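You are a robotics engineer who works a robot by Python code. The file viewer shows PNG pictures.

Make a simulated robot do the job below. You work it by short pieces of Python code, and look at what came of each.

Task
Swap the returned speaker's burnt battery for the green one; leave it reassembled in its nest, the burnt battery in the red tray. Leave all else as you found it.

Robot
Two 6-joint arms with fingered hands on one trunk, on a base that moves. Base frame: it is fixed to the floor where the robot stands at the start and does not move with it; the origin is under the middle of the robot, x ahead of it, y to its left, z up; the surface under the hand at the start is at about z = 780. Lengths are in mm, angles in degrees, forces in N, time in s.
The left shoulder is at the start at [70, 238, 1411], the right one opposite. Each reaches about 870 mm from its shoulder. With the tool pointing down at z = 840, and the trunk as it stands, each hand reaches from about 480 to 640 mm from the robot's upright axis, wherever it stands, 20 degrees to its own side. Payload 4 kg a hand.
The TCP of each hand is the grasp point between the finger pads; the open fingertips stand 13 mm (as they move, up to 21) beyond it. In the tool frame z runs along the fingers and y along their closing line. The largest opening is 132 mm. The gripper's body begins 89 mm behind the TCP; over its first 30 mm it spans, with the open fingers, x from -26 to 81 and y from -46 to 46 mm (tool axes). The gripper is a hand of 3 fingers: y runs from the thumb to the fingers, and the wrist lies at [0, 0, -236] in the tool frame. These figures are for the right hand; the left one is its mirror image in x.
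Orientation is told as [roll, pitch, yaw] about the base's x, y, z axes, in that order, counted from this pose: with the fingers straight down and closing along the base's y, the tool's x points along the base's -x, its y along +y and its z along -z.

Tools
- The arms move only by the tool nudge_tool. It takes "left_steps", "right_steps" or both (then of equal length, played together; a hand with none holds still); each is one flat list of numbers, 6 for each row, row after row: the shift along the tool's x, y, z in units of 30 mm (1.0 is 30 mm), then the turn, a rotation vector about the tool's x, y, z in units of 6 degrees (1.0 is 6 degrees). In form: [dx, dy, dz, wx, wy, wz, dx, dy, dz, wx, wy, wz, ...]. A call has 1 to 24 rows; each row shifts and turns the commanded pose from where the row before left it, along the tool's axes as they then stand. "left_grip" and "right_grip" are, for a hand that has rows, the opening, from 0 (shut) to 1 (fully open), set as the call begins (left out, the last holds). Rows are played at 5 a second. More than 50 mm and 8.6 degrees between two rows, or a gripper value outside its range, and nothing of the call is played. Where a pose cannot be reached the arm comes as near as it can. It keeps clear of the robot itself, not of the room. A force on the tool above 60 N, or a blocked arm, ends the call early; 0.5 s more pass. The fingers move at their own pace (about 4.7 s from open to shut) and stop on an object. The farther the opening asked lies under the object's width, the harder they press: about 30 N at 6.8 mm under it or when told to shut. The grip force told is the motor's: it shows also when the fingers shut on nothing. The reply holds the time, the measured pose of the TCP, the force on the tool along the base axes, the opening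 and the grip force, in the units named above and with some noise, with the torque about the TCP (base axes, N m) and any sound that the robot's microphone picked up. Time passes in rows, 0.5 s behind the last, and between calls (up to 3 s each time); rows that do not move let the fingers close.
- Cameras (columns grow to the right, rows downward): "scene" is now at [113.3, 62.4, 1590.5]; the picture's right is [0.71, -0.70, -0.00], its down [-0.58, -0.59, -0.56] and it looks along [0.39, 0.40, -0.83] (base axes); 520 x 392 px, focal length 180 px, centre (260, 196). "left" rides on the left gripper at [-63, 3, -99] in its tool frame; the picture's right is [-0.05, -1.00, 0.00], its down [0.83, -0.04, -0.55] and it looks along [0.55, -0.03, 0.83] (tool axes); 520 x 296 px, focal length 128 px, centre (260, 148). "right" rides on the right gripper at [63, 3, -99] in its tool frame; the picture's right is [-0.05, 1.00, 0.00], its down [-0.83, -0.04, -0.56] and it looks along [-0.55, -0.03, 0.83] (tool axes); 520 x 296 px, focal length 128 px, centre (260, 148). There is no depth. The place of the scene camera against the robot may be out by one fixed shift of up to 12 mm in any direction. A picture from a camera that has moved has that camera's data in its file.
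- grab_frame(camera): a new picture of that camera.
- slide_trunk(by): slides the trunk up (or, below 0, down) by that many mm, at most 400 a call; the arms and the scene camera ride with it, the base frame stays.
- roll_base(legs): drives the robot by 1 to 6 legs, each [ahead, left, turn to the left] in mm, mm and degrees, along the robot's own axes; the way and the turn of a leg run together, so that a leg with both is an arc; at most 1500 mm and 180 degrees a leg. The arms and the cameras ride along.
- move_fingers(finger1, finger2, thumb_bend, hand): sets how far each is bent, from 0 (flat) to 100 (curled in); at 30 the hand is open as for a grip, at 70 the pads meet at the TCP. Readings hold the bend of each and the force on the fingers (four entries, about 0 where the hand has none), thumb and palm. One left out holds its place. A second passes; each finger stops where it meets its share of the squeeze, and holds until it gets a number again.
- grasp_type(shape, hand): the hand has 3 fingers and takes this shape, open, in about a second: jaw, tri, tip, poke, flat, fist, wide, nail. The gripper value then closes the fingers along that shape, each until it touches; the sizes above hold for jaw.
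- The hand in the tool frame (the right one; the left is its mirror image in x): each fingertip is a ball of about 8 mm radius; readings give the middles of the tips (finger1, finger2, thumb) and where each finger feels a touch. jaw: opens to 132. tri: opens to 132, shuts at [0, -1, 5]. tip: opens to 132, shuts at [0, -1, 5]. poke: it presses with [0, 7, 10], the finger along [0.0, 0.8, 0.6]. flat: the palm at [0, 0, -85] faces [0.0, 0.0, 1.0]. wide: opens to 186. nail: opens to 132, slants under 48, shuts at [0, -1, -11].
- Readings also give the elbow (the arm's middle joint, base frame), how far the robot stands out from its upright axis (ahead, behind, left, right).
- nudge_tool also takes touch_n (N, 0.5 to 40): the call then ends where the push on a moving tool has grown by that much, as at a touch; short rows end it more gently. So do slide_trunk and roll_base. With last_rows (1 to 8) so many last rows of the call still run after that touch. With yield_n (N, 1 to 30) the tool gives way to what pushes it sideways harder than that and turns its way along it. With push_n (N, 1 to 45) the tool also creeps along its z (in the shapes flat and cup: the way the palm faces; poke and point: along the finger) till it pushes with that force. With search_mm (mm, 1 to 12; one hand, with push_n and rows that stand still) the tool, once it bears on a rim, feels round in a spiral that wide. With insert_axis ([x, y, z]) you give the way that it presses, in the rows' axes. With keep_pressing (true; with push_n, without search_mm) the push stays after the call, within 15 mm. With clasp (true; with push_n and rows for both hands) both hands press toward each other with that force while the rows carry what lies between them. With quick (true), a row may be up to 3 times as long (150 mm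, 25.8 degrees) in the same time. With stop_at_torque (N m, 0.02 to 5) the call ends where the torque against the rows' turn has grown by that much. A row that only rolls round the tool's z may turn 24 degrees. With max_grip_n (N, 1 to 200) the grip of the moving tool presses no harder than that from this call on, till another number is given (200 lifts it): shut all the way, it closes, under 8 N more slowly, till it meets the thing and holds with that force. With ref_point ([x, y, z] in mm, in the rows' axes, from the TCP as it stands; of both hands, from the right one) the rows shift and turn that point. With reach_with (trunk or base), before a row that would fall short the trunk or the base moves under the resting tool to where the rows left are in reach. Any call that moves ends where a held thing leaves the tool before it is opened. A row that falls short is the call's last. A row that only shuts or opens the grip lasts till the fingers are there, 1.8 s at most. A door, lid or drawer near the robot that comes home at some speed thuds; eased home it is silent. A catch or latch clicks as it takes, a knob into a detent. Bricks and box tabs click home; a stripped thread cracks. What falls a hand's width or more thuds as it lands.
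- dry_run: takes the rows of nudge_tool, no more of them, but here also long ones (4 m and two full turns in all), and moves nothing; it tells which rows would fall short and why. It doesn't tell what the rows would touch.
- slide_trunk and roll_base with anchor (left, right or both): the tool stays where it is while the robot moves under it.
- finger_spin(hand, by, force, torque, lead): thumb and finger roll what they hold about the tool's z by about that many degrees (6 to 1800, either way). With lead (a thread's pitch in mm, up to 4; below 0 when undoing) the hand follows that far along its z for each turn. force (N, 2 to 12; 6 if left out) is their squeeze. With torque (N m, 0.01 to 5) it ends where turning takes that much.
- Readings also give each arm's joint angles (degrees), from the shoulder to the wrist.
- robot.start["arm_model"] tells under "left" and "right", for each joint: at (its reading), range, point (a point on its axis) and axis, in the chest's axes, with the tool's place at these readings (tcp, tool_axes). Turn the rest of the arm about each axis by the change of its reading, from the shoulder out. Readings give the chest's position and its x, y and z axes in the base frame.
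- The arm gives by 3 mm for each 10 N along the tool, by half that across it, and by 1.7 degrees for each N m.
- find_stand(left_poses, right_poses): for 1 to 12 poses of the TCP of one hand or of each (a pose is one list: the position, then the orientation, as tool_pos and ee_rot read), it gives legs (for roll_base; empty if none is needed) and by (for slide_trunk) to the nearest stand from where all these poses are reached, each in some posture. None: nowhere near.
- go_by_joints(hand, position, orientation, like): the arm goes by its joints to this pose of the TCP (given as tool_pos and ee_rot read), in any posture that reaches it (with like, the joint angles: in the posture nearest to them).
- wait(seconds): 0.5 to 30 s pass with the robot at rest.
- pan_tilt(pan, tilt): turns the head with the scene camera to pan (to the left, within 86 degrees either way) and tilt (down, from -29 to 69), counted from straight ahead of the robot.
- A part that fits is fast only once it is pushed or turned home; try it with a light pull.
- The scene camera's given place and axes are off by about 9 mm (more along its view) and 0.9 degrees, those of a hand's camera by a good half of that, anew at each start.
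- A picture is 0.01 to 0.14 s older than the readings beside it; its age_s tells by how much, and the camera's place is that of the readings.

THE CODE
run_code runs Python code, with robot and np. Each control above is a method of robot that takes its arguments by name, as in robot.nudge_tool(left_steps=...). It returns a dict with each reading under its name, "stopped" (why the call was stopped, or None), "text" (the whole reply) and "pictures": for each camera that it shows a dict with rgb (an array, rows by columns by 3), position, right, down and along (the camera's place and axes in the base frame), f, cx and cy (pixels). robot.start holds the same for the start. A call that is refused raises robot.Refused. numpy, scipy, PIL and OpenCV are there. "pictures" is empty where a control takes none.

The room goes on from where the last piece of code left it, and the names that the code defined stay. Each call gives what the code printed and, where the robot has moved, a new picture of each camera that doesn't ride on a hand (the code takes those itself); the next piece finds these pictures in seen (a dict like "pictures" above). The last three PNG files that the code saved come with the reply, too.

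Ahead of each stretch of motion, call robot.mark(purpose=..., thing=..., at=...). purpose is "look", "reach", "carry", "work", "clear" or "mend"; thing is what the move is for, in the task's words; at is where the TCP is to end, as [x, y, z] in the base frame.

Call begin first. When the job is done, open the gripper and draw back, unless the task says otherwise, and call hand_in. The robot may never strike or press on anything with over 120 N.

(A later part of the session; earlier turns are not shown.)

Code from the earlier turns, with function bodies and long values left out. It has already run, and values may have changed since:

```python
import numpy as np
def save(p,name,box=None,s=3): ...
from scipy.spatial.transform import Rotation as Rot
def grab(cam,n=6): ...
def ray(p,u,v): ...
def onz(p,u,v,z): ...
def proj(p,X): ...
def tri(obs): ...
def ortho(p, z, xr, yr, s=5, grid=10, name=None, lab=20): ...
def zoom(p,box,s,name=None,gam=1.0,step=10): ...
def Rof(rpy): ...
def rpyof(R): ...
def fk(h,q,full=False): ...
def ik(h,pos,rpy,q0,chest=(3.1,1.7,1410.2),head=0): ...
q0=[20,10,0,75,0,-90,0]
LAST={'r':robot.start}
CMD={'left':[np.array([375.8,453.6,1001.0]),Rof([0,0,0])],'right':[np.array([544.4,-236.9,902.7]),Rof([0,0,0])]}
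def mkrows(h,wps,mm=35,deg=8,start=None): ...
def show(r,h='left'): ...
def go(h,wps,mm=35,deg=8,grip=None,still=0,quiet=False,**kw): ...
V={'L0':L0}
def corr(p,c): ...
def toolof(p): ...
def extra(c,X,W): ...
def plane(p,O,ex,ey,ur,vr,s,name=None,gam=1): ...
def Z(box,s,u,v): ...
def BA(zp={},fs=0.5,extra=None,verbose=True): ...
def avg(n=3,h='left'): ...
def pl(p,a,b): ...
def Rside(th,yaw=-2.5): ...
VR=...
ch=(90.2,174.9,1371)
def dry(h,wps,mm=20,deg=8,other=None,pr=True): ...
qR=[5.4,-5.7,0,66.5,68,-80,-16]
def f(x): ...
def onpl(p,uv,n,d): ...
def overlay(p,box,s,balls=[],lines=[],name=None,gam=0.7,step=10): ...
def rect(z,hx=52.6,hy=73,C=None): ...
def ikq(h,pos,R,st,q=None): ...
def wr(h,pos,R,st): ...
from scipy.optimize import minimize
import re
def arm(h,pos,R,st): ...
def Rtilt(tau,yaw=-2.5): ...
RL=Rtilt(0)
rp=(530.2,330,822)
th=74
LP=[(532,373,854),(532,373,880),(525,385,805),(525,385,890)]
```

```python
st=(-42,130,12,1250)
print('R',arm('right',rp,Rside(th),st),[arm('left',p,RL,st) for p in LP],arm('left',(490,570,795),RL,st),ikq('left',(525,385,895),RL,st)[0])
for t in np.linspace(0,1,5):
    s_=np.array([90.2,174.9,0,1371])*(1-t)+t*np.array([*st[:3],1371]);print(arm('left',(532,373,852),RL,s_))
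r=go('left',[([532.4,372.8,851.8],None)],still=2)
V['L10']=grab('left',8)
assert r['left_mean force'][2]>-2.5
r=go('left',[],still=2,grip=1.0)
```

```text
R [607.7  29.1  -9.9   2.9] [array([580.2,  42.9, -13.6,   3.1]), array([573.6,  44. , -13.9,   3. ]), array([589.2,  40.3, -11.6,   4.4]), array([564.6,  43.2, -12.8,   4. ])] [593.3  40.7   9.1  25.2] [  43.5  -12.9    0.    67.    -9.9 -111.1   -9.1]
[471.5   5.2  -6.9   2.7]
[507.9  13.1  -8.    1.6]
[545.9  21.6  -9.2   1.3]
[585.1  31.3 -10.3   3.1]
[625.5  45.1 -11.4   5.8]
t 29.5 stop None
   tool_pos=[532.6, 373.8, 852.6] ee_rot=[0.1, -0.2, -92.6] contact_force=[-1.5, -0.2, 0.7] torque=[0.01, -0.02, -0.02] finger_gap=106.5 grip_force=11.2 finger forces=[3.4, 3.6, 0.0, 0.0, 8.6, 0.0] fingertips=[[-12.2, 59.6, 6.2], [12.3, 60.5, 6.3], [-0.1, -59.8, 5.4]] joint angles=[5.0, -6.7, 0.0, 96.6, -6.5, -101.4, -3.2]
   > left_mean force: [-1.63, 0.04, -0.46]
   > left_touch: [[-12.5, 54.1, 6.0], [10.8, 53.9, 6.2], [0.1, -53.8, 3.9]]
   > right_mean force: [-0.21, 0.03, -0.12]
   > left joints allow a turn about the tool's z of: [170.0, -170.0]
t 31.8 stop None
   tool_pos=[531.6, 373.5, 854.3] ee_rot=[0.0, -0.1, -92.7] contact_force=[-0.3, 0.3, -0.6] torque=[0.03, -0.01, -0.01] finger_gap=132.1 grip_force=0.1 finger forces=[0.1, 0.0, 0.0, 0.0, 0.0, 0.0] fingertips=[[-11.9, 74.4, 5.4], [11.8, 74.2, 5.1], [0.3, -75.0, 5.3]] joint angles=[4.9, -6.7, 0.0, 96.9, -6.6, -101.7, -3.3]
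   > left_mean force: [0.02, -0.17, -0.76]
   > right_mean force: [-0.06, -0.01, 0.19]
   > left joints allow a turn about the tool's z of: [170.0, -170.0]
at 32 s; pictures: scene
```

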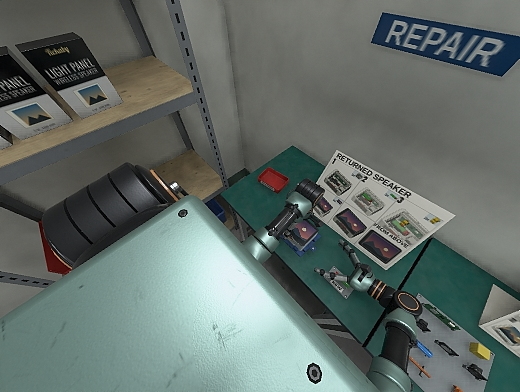

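```python
for t in np.linspace(0,1,5):
    s_=np.array([90.2,174.9,0,1371])*(1-t)+t*np.array([*st[:3],1371]);print(arm('right',(519,209,856),Rside(72),s_))
robot.mark(purpose='reach',thing="returned speaker's housing",at=[530,330,822])
r=robot.roll_base(legs=[[-136,-31,12]],anchor='both');show(r,'left');show(r,'right');print(r['robot x, y, heading'],r['chest position'])
if not r['stopped'] and r['chest position'][0]<0:
    r=robot.slide_trunk(by=-121,anchor='both');show(r,'left');show(r,'right');print(r['robot x, y, heading'],r['chest position'])
LAST['r']=r
V['L11']=grab('left',8);VR['R6']=grab('right',8)
print(toolof(V['L11'])[0],rpyof(toolof(V['L11'])[1]))
zoom(V['L11'],(130,0,390,210),6,'b.png',gam=0.7)
```

```text
[567.6   5.8  -5.9   3.7]
[581.3  10.5  -4.2   5.4]
[595.6  15.4  -2.3   7.3]
[610.4  21.   -0.4  10. ]
[625.7  28.    1.7  14.2]
t 35.3 stop None
   tool_pos=[536.6, 370.4, 853.7] ee_rot=[0.0, -0.5, -92.4] contact_force=[-0.6, -0.8, 0.2] torque=[0.01, 0.01, 0.01] finger_gap=132.1 grip_force=0.0 finger forces=[0.0, 0.0, 0.0, 0.0, 0.0, 0.0] fingertips=[[-11.9, 74.4, 5.4], [11.8, 74.2, 5.1], [0.3, -75.0, 5.3]] joint angles=[43.8, -11.4, 0.0, 37.6, -7.8, -82.0, -5.2]
t 35.3 stop None
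   tool_pos=[521.1, 206.5, 855.2] ee_rot=[0.1, 71.9, -92.5] contact_force=[0.0, -0.2, -0.5] torque=[-0.03, 0.0, 0.05] finger_gap=131.7 grip_force=0.0 finger forces=[0.0, 0.1, 0.0, 0.0, 0.0, 0.0] fingertips=[[11.9, 74.7, 5.0], [-12.1, 73.6, 4.5], [0.1, -74.8, 4.4]] joint angles=[26.8, 1.9, 0.0, 36.7, 80.6, -71.2, -22.8]
[-43.9, 129.3, 11.6] [-39.1, 130.6, 1369.9]
t 37.7 stop None
   tool_pos=[534.8, 371.3, 854.4] ee_rot=[0.1, -0.5, -92.5] contact_force=[0.7, -0.2, -1.1] torque=[-0.02, 0.01, 0.0] finger_gap=132.1 grip_force=0.2 finger forces=[0.0, 0.1, 0.0, 0.0, 0.0, 0.1] fingertips=[[-11.9, 74.4, 5.4], [11.8, 74.2, 5.1], [0.3, -75.0, 5.3]] joint angles=[42.6, -13.6, 0.0, 61.7, -9.8, -104.8, -7.6]
t 37.7 stop None
   tool_pos=[520.6, 205.8, 856.2] ee_rot=[0.1, 71.9, -92.5] contact_force=[-0.7, -0.1, -0.3] torque=[0.02, -0.01, -0.01] finger_gap=131.7 grip_force=0.1 finger forces=[0.0, 0.1, 0.1, 0.1, 0.0, 0.0] fingertips=[[11.9, 74.7, 5.0], [-12.1, 73.6, 4.5], [0.1, -74.8, 4.4]] joint angles=[17.2, 2.6, 0.0, 74.4, 73.5, -77.7, 5.7]
[-43.9, 129.4, 11.6] [-39.6, 130.8, 1249.2]
[535.4 370.7 855. ] [  0.1  -0.6 -92.5]
at 38 s; pictures: scene, b.png
```

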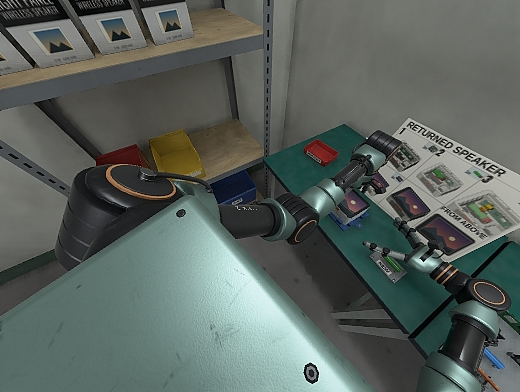

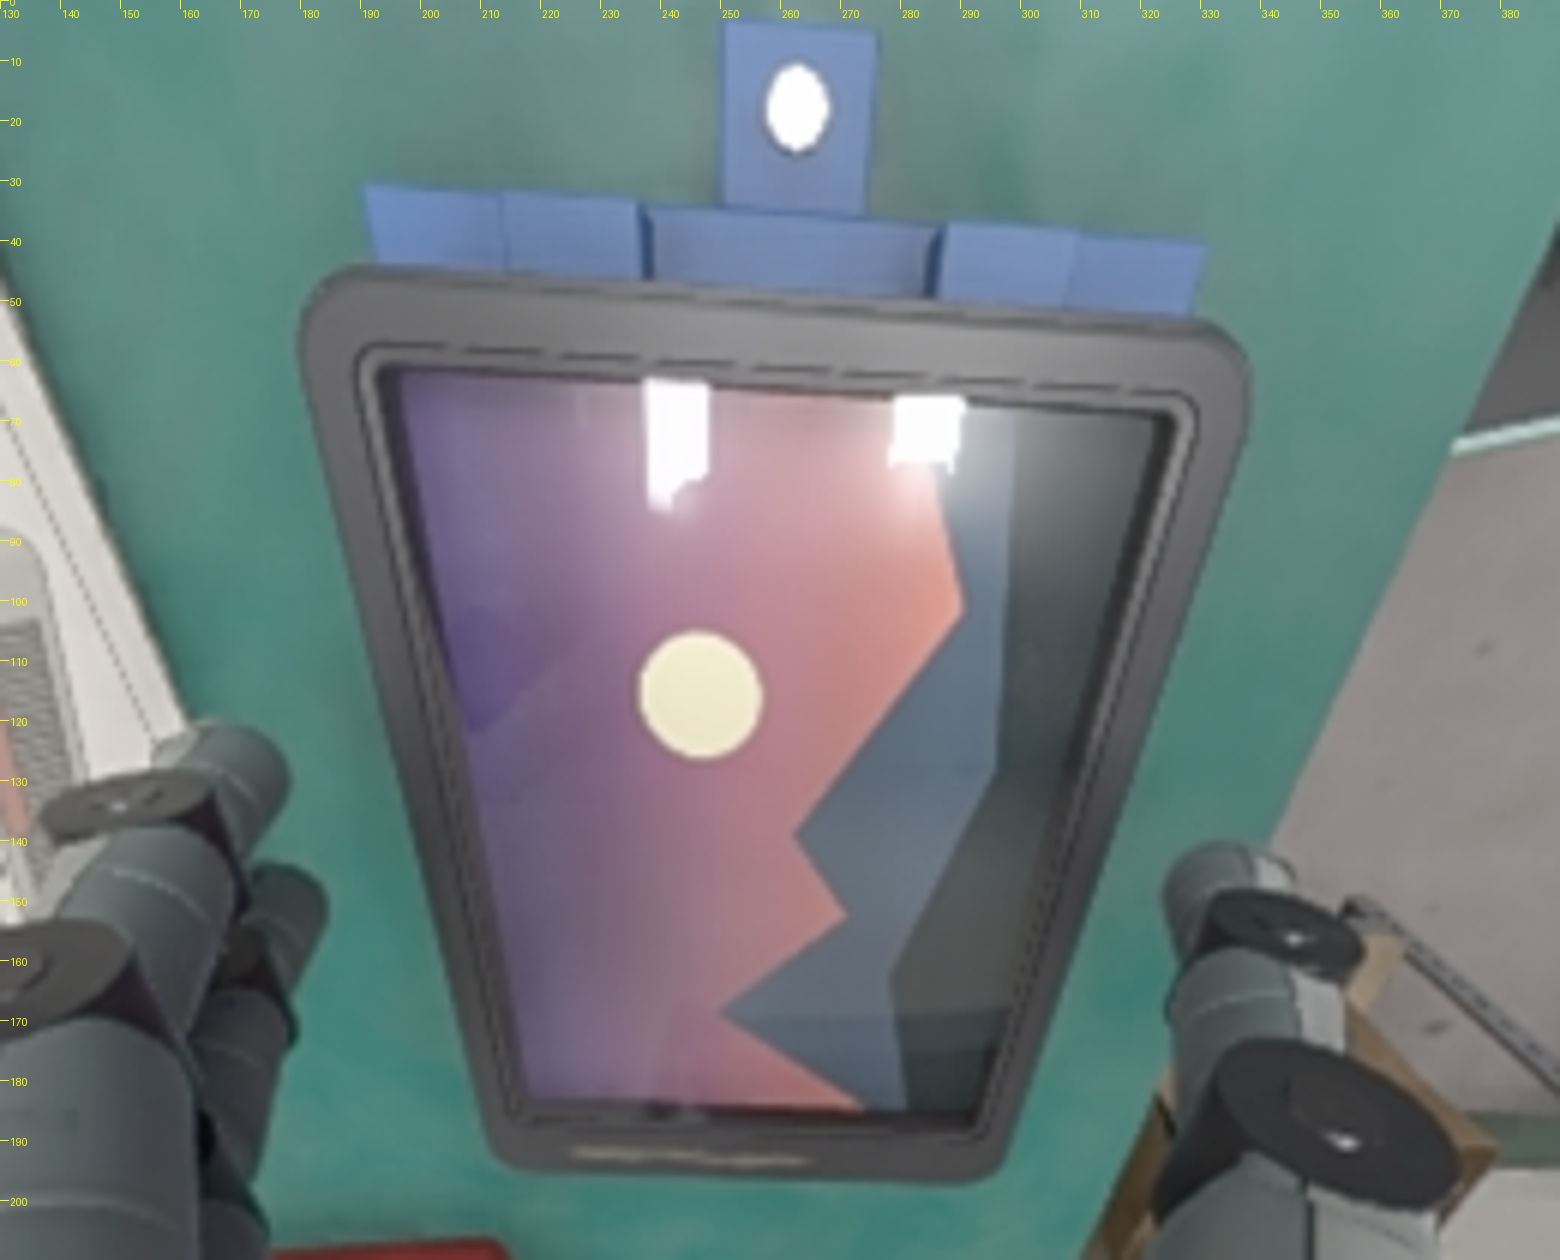

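```python
CMD['left']=[np.array([535.3,370.9,854.4]),Rof([0.1,-0.5,-92.5])]
CMD['right']=[np.array([520.8,206.1,855.8]),Rof([0.1,71.9,-92.5])]
RG=(530.4,329,826)
dry('right',[((528,270,843),Rside(74),25),(RG,None,15)])
```

```text
8 every row is in reach
at 38 s; pictures: scene
```

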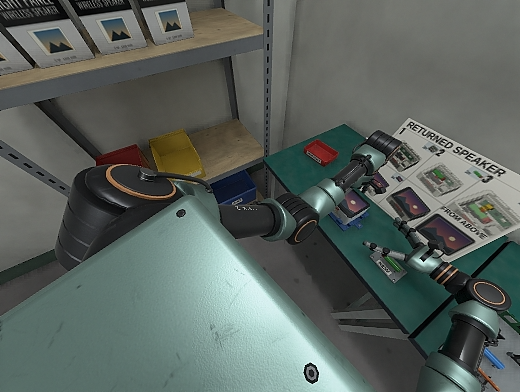

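```python
def go2(wl,wr_,gl=None,gr=None,still=0,**kw):
    a,ea=mkrows('left',wl);b,eb=mkrows('right',wr_);a=a.reshape(-1,6);b=b.reshape(-1,6)
    n=max(len(a),len(b))+still
    a=np.vstack([a,np.zeros((n-len(a),6))]);b=np.vstack([b,np.zeros((n-len(b),6))])
    if gl is not None: kw['left_grip']=gl
    if gr is not None: kw['right_grip']=gr
    r=robot.nudge_tool(left_steps=[float(x) for x in a.ravel()],right_steps=[float(x) for x in b.ravel()],**kw);LAST['r']=r
    CMD['left']=ea;CMD['right']=eb
    if r['stopped']:
        for h in CMD: CMD[h][0]=np.array(r[h+'_tool_pos'],float)
    show(r,'left');show(r,'right');return r
robot.mark(purpose='reach',thing="returned speaker's housing",at=list(RG))
r=go2([((532.2,373,854.4),RL,1.5)],[((527.8,270,843),Rside(74),25)])
VR['R7']=grab('right',8)
r=go('right',[(RG,None,10)],touch_n=5)
V['L12']=grab('left',8);VR['R8']=grab('right',8)
print(toolof(V['L12'])[0],rpyof(toolof(V['L12'])[1]))
save(V['L12'],'a.png');save(VR['R8'],'b.png');zoom(VR['R7'],(180,20,345,190),8,'c.png',gam=0.6)
```

```text
t 39.2 stop None
   tool_pos=[533.4, 374.4, 853.0] ee_rot=[-0.2, 0.2, -92.5] contact_force=[0.7, 0.1, 0.1] torque=[-0.01, 0.01, -0.01] finger_gap=132.1 grip_force=0.0 finger forces=[0.0, 0.0, 0.0, 0.0, 0.0, 0.0] fingertips=[[-11.9, 74.4, 5.4], [11.8, 74.2, 5.1], [0.3, -75.0, 5.3]] joint angles=[41.9, -13.6, 0.0, 62.8, -10.7, -105.3, -7.9]
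   > left joints allow a turn about the tool's z of: [160.0, -180.0]
   > right joints allow a turn about the tool's z of: [170.0, -170.0]
t 39.2 stop None
   tool_pos=[528.0, 271.3, 845.0] ee_rot=[0.0, 73.8, -92.3] contact_force=[0.9, 0.7, -0.4] torque=[0.01, -0.04, -0.02] finger_gap=131.7 grip_force=0.0 finger forces=[0.0, 0.0, 0.1, 0.1, 0.0, 0.0] fingertips=[[11.9, 74.7, 5.0], [-12.1, 73.6, 4.5], [0.1, -74.8, 4.4]] joint angles=[21.9, -4.7, 0.0, 63.9, 70.0, -73.2, 0.2]
   > left joints allow a turn about the tool's z of: [160.0, -180.0]
   > right joints allow a turn about the tool's z of: [170.0, -170.0]
t 42.1 stop None
   tool_pos=[529.5, 328.5, 826.2] ee_rot=[0.0, 73.8, -92.2] contact_force=[-0.1, 0.7, 0.1] torque=[-0.01, 0.02, -0.01] finger_gap=131.7 grip_force=0.0 finger forces=[0.0, 0.0, 0.0, 0.1, 0.0, 0.0] fingertips=[[11.9, 74.7, 5.0], [-12.1, 73.6, 4.5], [0.1, -74.8, 4.4]] joint angles=[27.3, -10.3, 0.0, 51.3, 67.7, -67.3, -5.5]
   > right joints allow a turn about the tool's z of: [170.0, -160.0]
[532.  374.6 855.5] [ -0.1   0.2 -92.4]
at 42 s; pictures: scene, a.png, b.png, c.png
```

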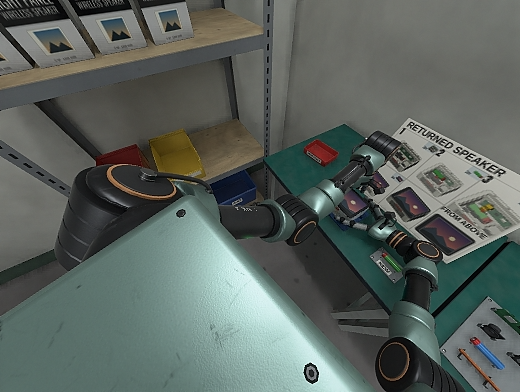

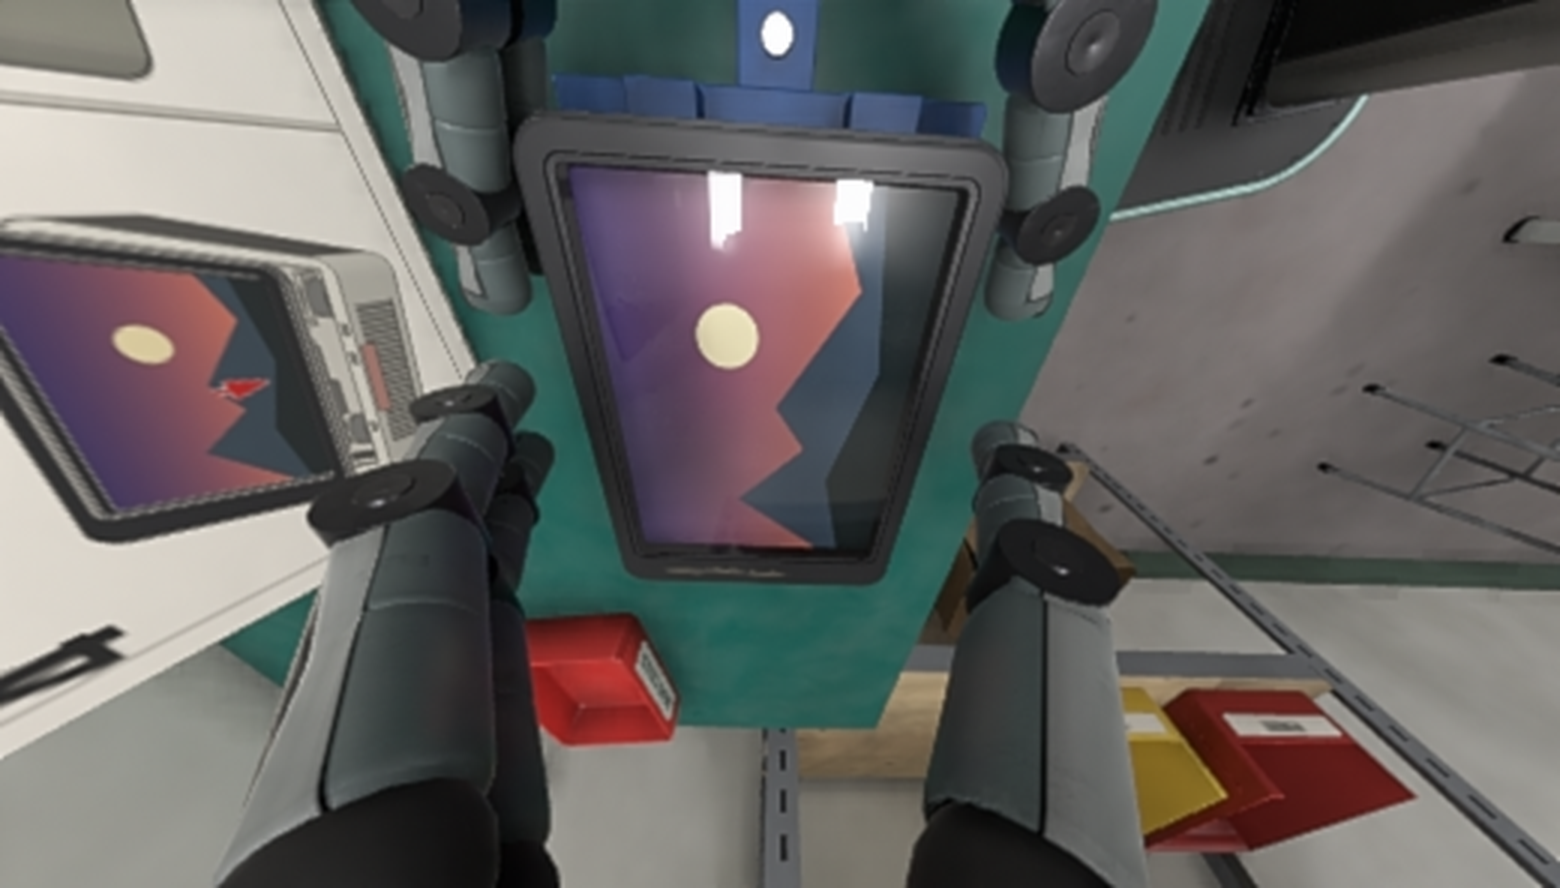

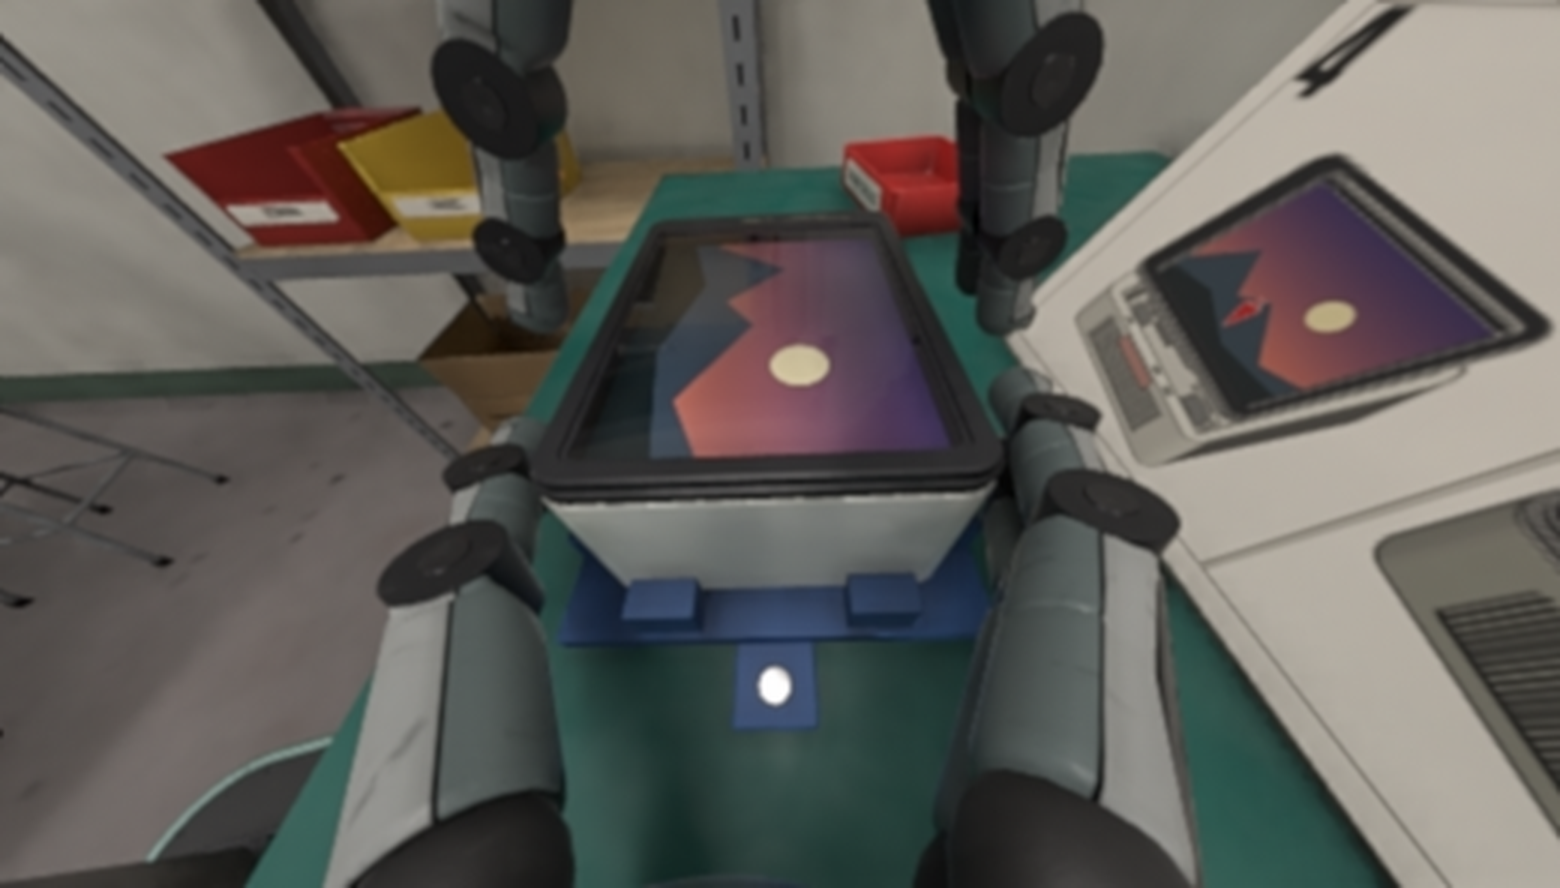

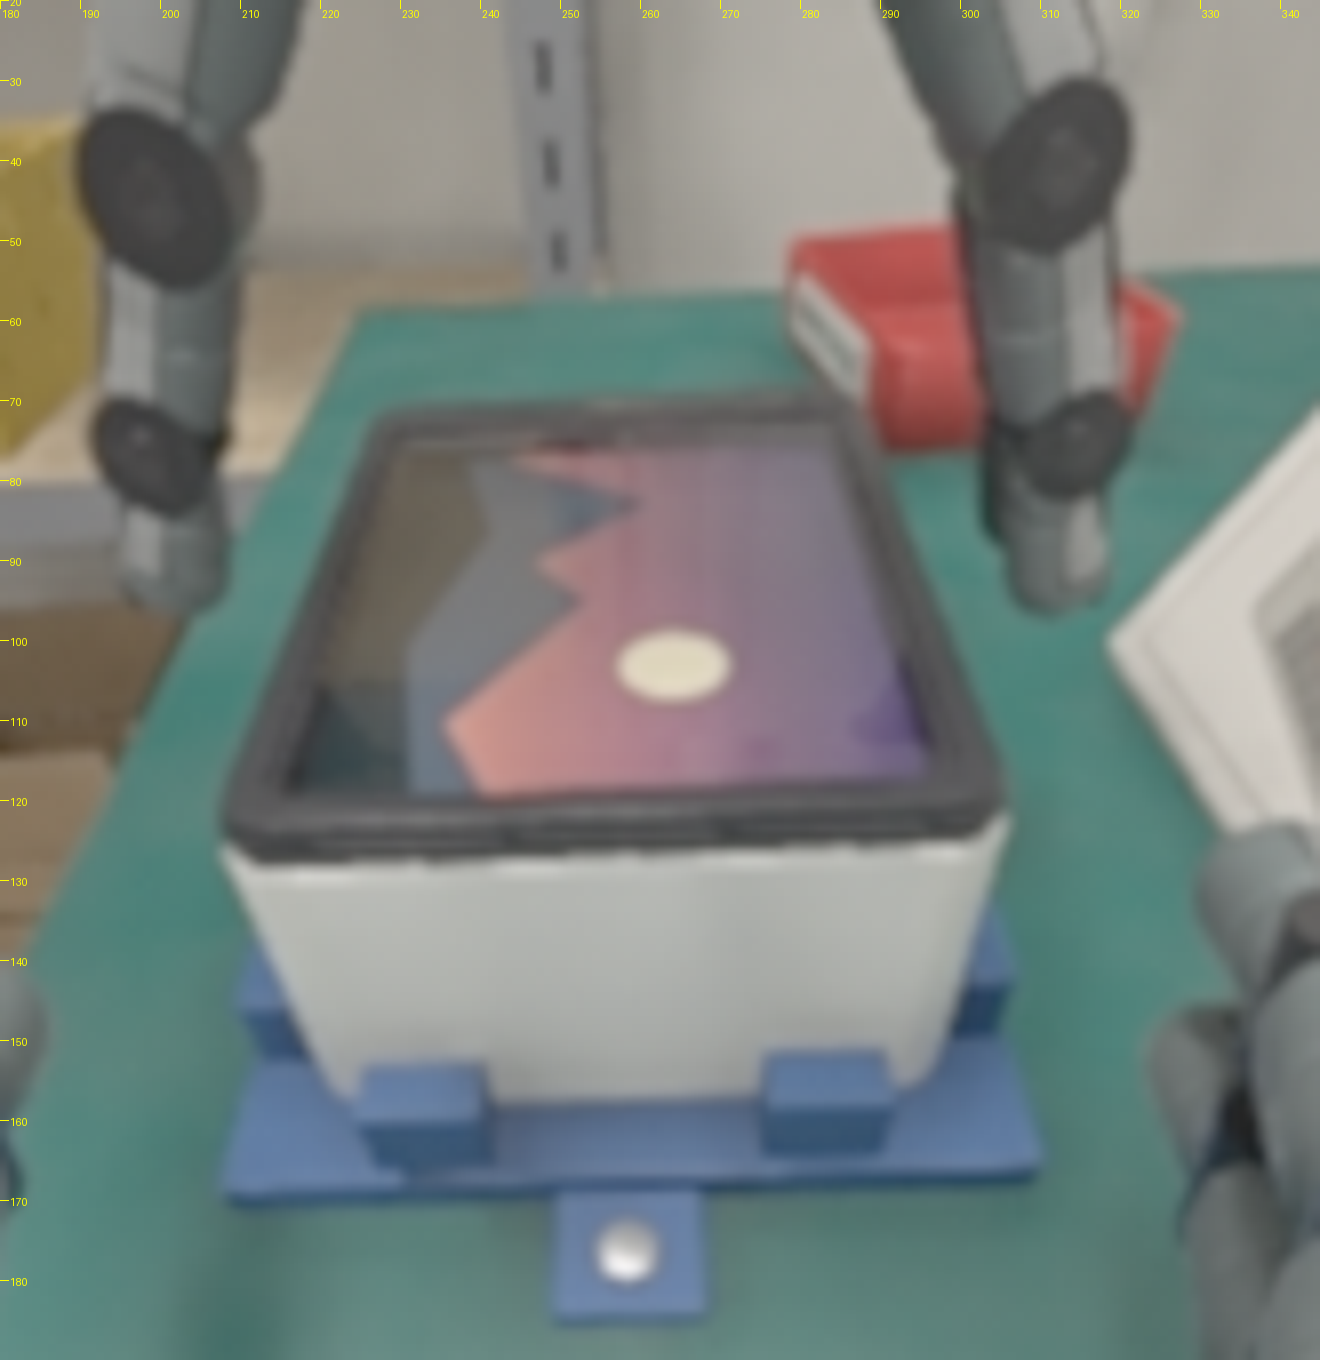

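```python
robot.mark(purpose='work',thing="returned speaker's housing",at=list(RG))
r=go('right',[],still=7,grip=0.0,max_grip_n=28)
CMD['left']=[np.array([532.6,374.4,854.3]),Rof([-0.15,0.2,-92.45])]
robot.mark(purpose='reach',thing="returned speaker's lid",at=[532.3,373,854.2])
r=go('left',[((532.3,373.1,854.2),Rof([0,-0.1,-92.55]))],still=7,grip=0.0,max_grip_n=17)
show(r,'right')
V['L13']=grab('left',8);VR['R9']=grab('right',8)
print(toolof(V['L13'])[0],rpyof(toolof(V['L13'])[1]))
zoom(V['L13'],(130,0,390,210),6,'a.png',gam=0.7);zoom(VR['R9'],(150,50,370,230),7,'b.png',gam=0.6)
```

```text
t 45.1 stop None
   tool_pos=[529.4, 328.3, 826.0] ee_rot=[0.0, 73.8, -92.3] contact_force=[0.6, -0.8, 0.7] torque=[-0.02, -0.03, -0.03] finger_gap=104.8 grip_force=27.9 finger forces=[13.5, 13.5, 0.1, 0.0, 27.3, 0.0] fingertips=[[12.1, 59.4, 6.3], [-12.0, 59.5, 6.3], [-0.4, -57.9, 4.8]] joint angles=[27.2, -10.3, 0.0, 51.4, 67.6, -67.3, -5.5]
   > left_mean force: [-0.13, 0.19, 0.0]
   > right_mean force: [-0.06, 0.17, -0.01]
   > right_touch: [[12.2, 55.2, 6.6], [-11.8, 54.7, 6.0], [0.0, -53.1, 4.8]]
   > right joints allow a turn about the tool's z of: [170.0, -160.0]
t 47.2 stop None
   tool_pos=[531.2, 373.8, 853.7] ee_rot=[0.2, -0.1, -92.5] contact_force=[2.6, 0.1, -0.3] torque=[0.02, 0.03, 0.0] finger_gap=102.6 grip_force=16.6 finger forces=[8.6, 8.5, 0.0, 0.0, 14.8, 0.0] fingertips=[[-12.1, 58.7, 5.9], [12.1, 58.5, 5.6], [0.2, -61.3, 4.5]] joint angles=[41.8, -13.6, 0.0, 63.1, -10.4, -105.1, -7.9]
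   > left_mean force: [0.8, 0.06, 0.1]
   > left_touch: [[-12.3, 53.1, 5.7], [11.7, 52.6, 4.7], [-0.3, -54.8, 5.1]]
   > right_mean force: [-1.03, 0.05, -0.12]
   > right_touch: [[12.1, 54.2, 5.7], [-12.1, 54.2, 5.6], [-0.5, -53.2, 4.2]]
   > left joints allow a turn about the tool's z of: [160.0, -180.0]
t 47.2 stop None
   tool_pos=[528.7, 328.3, 825.0] ee_rot=[0.0, 73.8, -92.2] contact_force=[-1.2, 0.6, 0.4] torque=[0.01, 0.04, 0.03] finger_gap=104.8 grip_force=28.1 finger forces=[13.3, 13.1, 0.0, 0.0, 28.1, 0.0] fingertips=[[12.1, 59.4, 6.3], [-12.0, 59.5, 6.3], [0.0, -59.1, 4.7]] joint angles=[27.2, -10.3, 0.0, 51.4, 67.6, -67.4, -5.5]
   > left_mean force: [0.8, 0.06, 0.1]
   > left_touch: [[-12.3, 53.1, 5.7], [11.7, 52.6, 4.7], [-0.3, -54.8, 5.1]]
   > right_mean force: [-1.03, 0.05, -0.12]
   > right_touch: [[12.1, 54.2, 5.7], [-12.1, 54.2, 5.6], [-0.5, -53.2, 4.2]]
   > left joints allow a turn about the tool's z of: [160.0, -180.0]
[532.6 372.5 855.1] [  0.1  -0.1 -92.4]
at 47 s; pictures: scene, a.png, b.png
```

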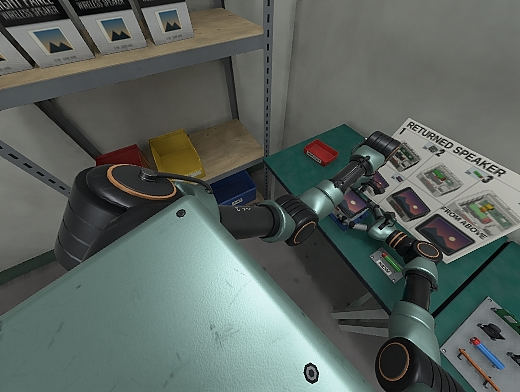

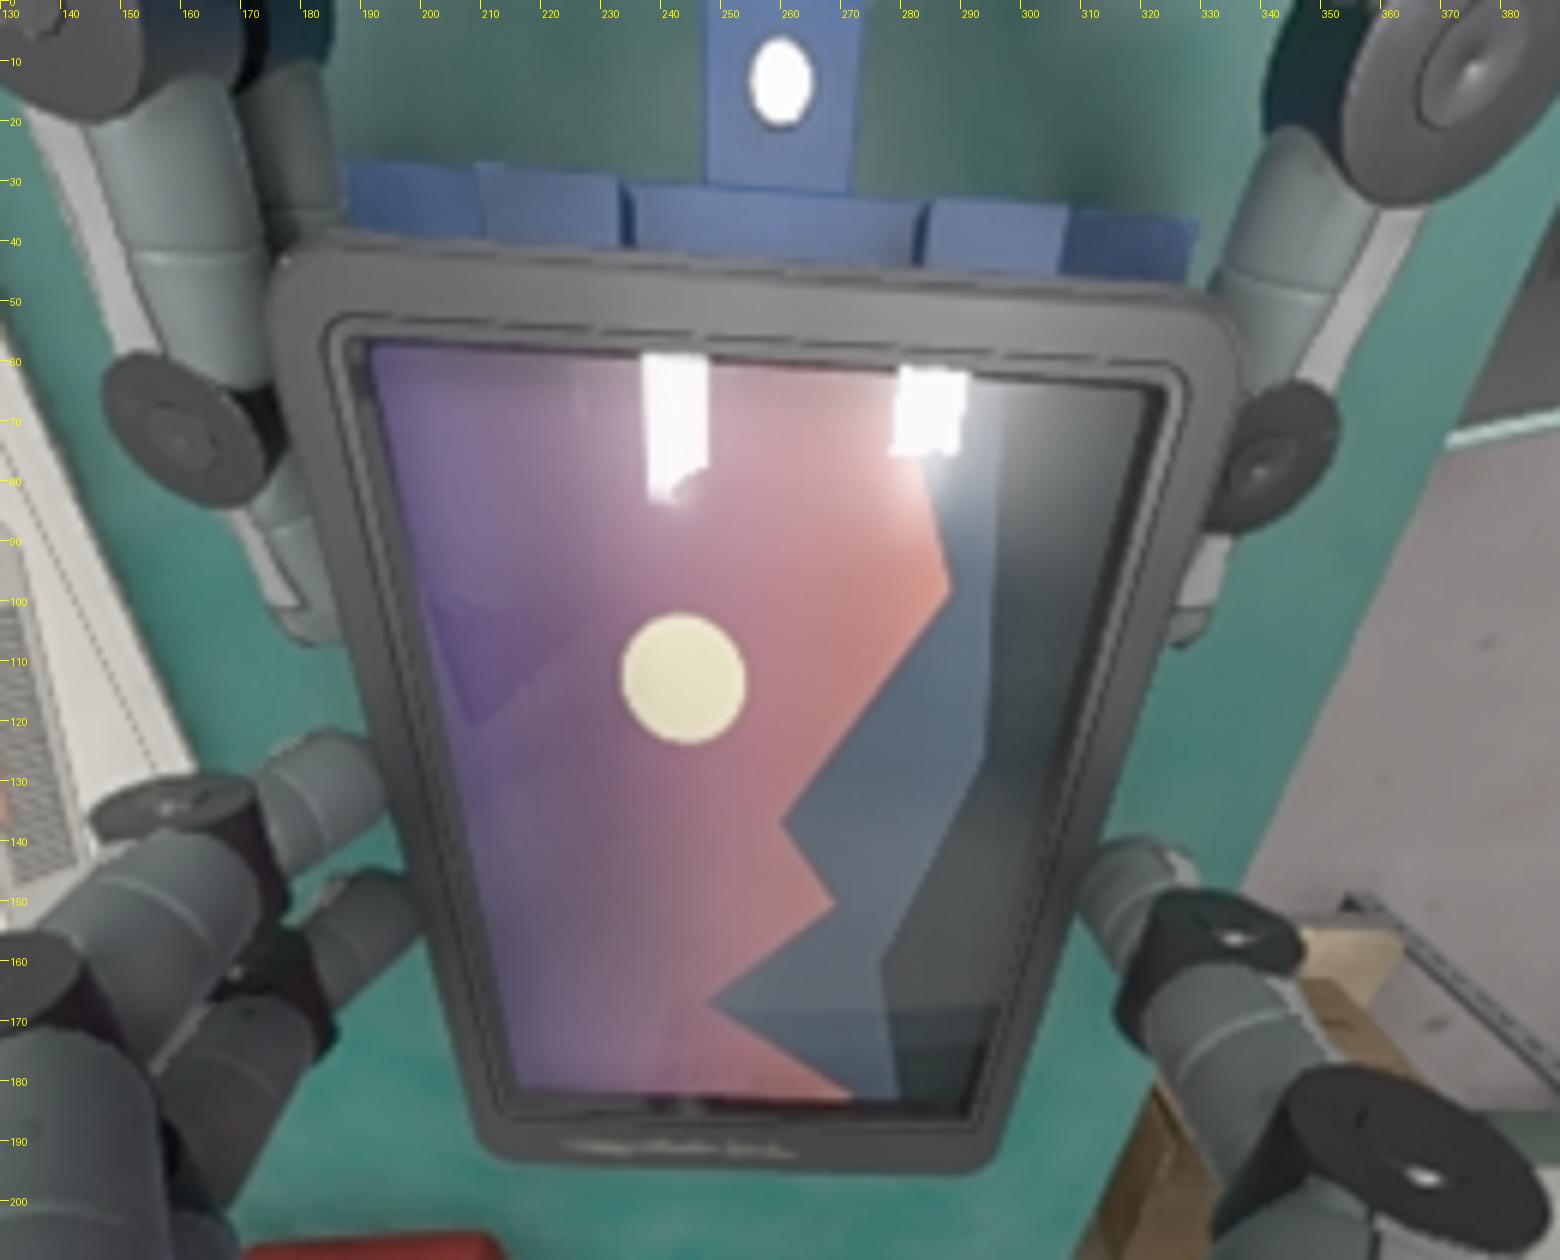

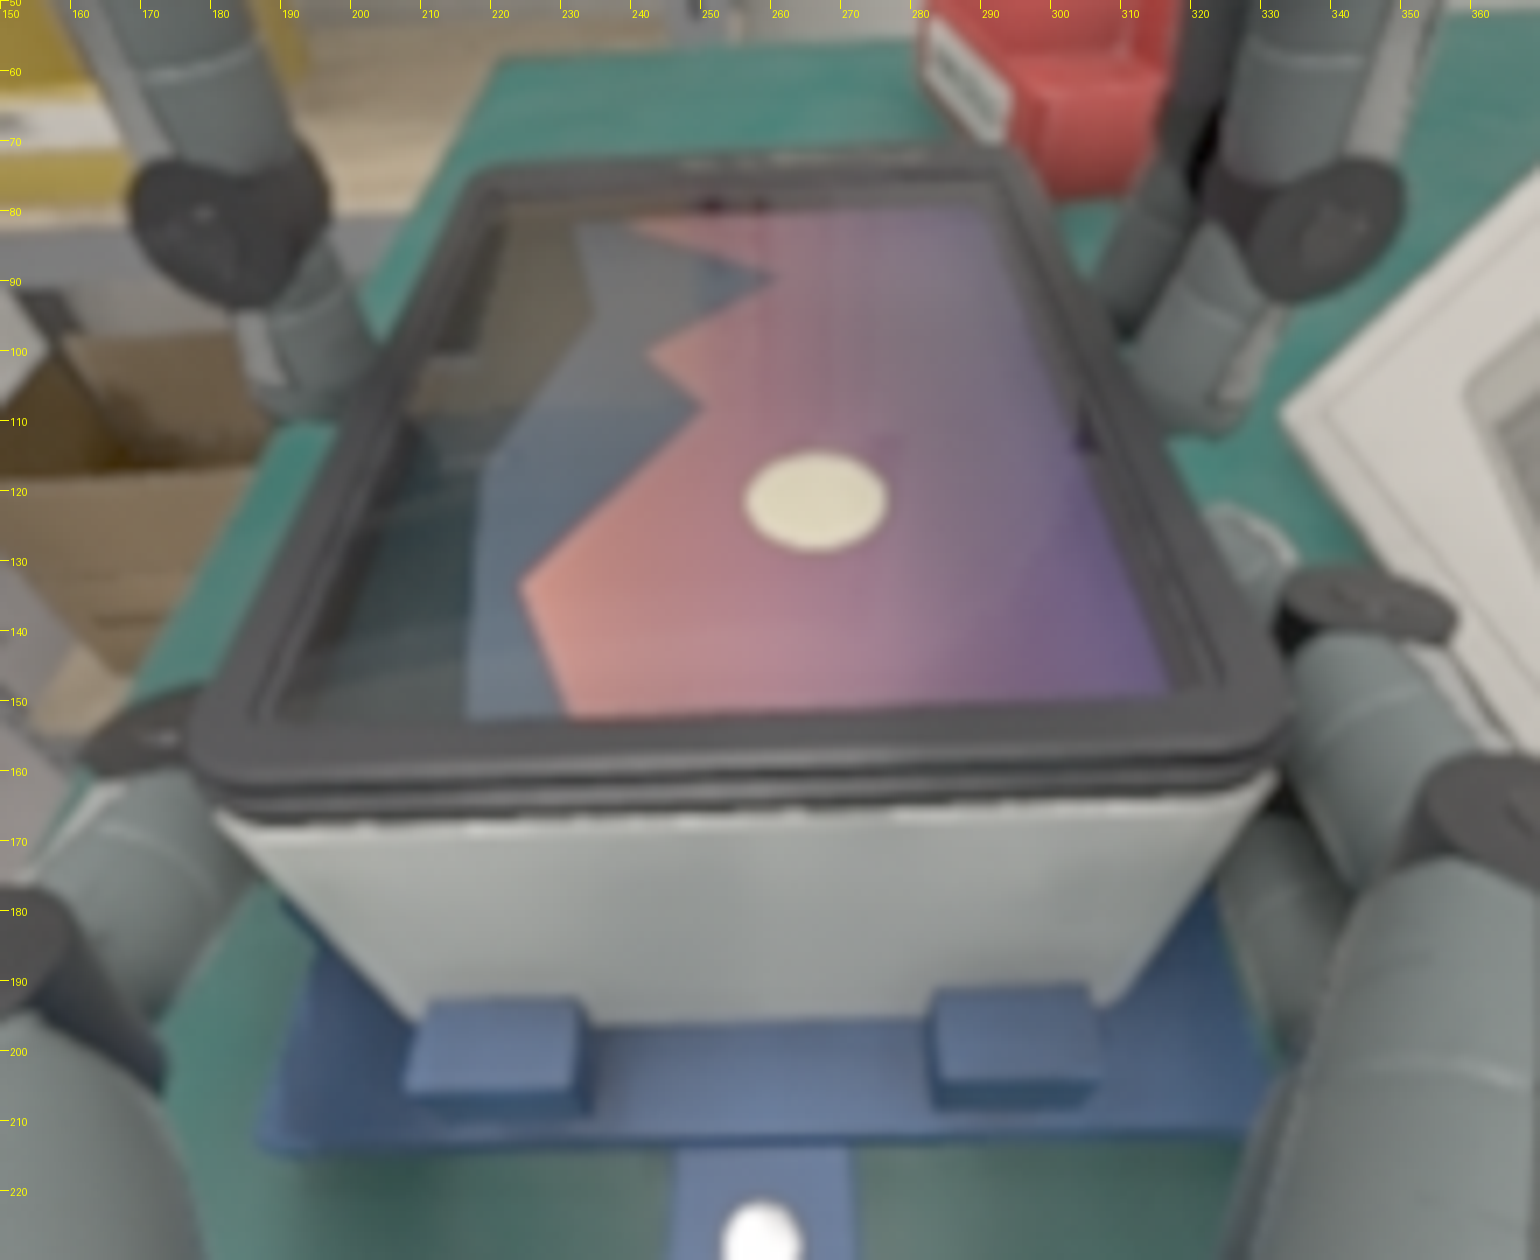

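```python
LID0=[CMD['left'][0].copy(),CMD['left'][1].copy()]
robot.mark(purpose='work',thing="returned speaker's lid",at=[532.3,373.1,862])
r=go2([((532.3,373.1,862.2),None,1.4)],[(np.array(RG)-[0,0,1.5],None)],still=2)
V['L14']=grab('left',8);VR['R10']=grab('right',8)
zoom(V['L14'],(130,0,390,210),6,'a.png',gam=0.7);zoom(VR['R10'],(150,50,370,230),7,'b.png',gam=0.6)
```

```text
t 48.9 stop None
   tool_pos=[531.0, 373.0, 856.0] ee_rot=[-0.2, -0.1, -92.4] contact_force=[5.3, -0.2, -9.1] torque=[-0.01, 0.04, 0.06] finger_gap=102.3 grip_force=17.5 finger forces=[9.2, 9.6, 0.0, 0.0, 12.0, 0.0] fingertips=[[-12.1, 58.7, 5.9], [12.1, 58.5, 5.6], [0.2, -61.3, 4.5]] joint angles=[41.8, -13.8, 0.0, 63.5, -10.5, -105.8, -7.8]
   > left_mean force: [5.16, -0.96, -8.63]
   > left_touch: [[-12.5, 54.4, 5.9], [11.0, 53.0, 4.5], [-0.3, -54.0, 6.3]]
   > right_mean force: [-5.52, -0.9, 4.41]
   > right_touch: [[11.5, 55.2, 5.7], [-12.7, 54.8, 6.1], [-0.2, -53.2, 4.2]]
   > left joints allow a turn about the tool's z of: [160.0, -180.0]
   > right joints allow a turn about the tool's z of: [170.0, -160.0]
t 48.9 stop None
   tool_pos=[528.8, 327.9, 825.5] ee_rot=[1.4, 74.1, -90.8] contact_force=[-5.4, -0.8, 3.7] torque=[0.03, -0.2, 0.1] finger_gap=104.8 grip_force=27.9 finger forces=[12.1, 12.0, 0.0, 0.0, 29.6, 0.1] fingertips=[[12.1, 59.4, 6.3], [-12.0, 59.5, 6.3], [0.0, -59.1, 4.7]] joint angles=[27.1, -10.2, 0.0, 51.5, 67.9, -67.6, -5.9]
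   > left_mean force: [5.16, -0.96, -8.63]
   > left_touch: [[-12.5, 54.4, 5.9], [11.0, 53.0, 4.5], [-0.3, -54.0, 6.3]]
   > right_mean force: [-5.52, -0.9, 4.41]
   > right_touch: [[11.5, 55.2, 5.7], [-12.7, 54.8, 6.1], [-0.2, -53.2, 4.2]]
   > left joints allow a turn about the tool's z of: [160.0, -180.0]
   > right joints allow a turn about the tool's z of: [170.0, -160.0]
at 49 s; pictures: scene, a.png, b.png
```

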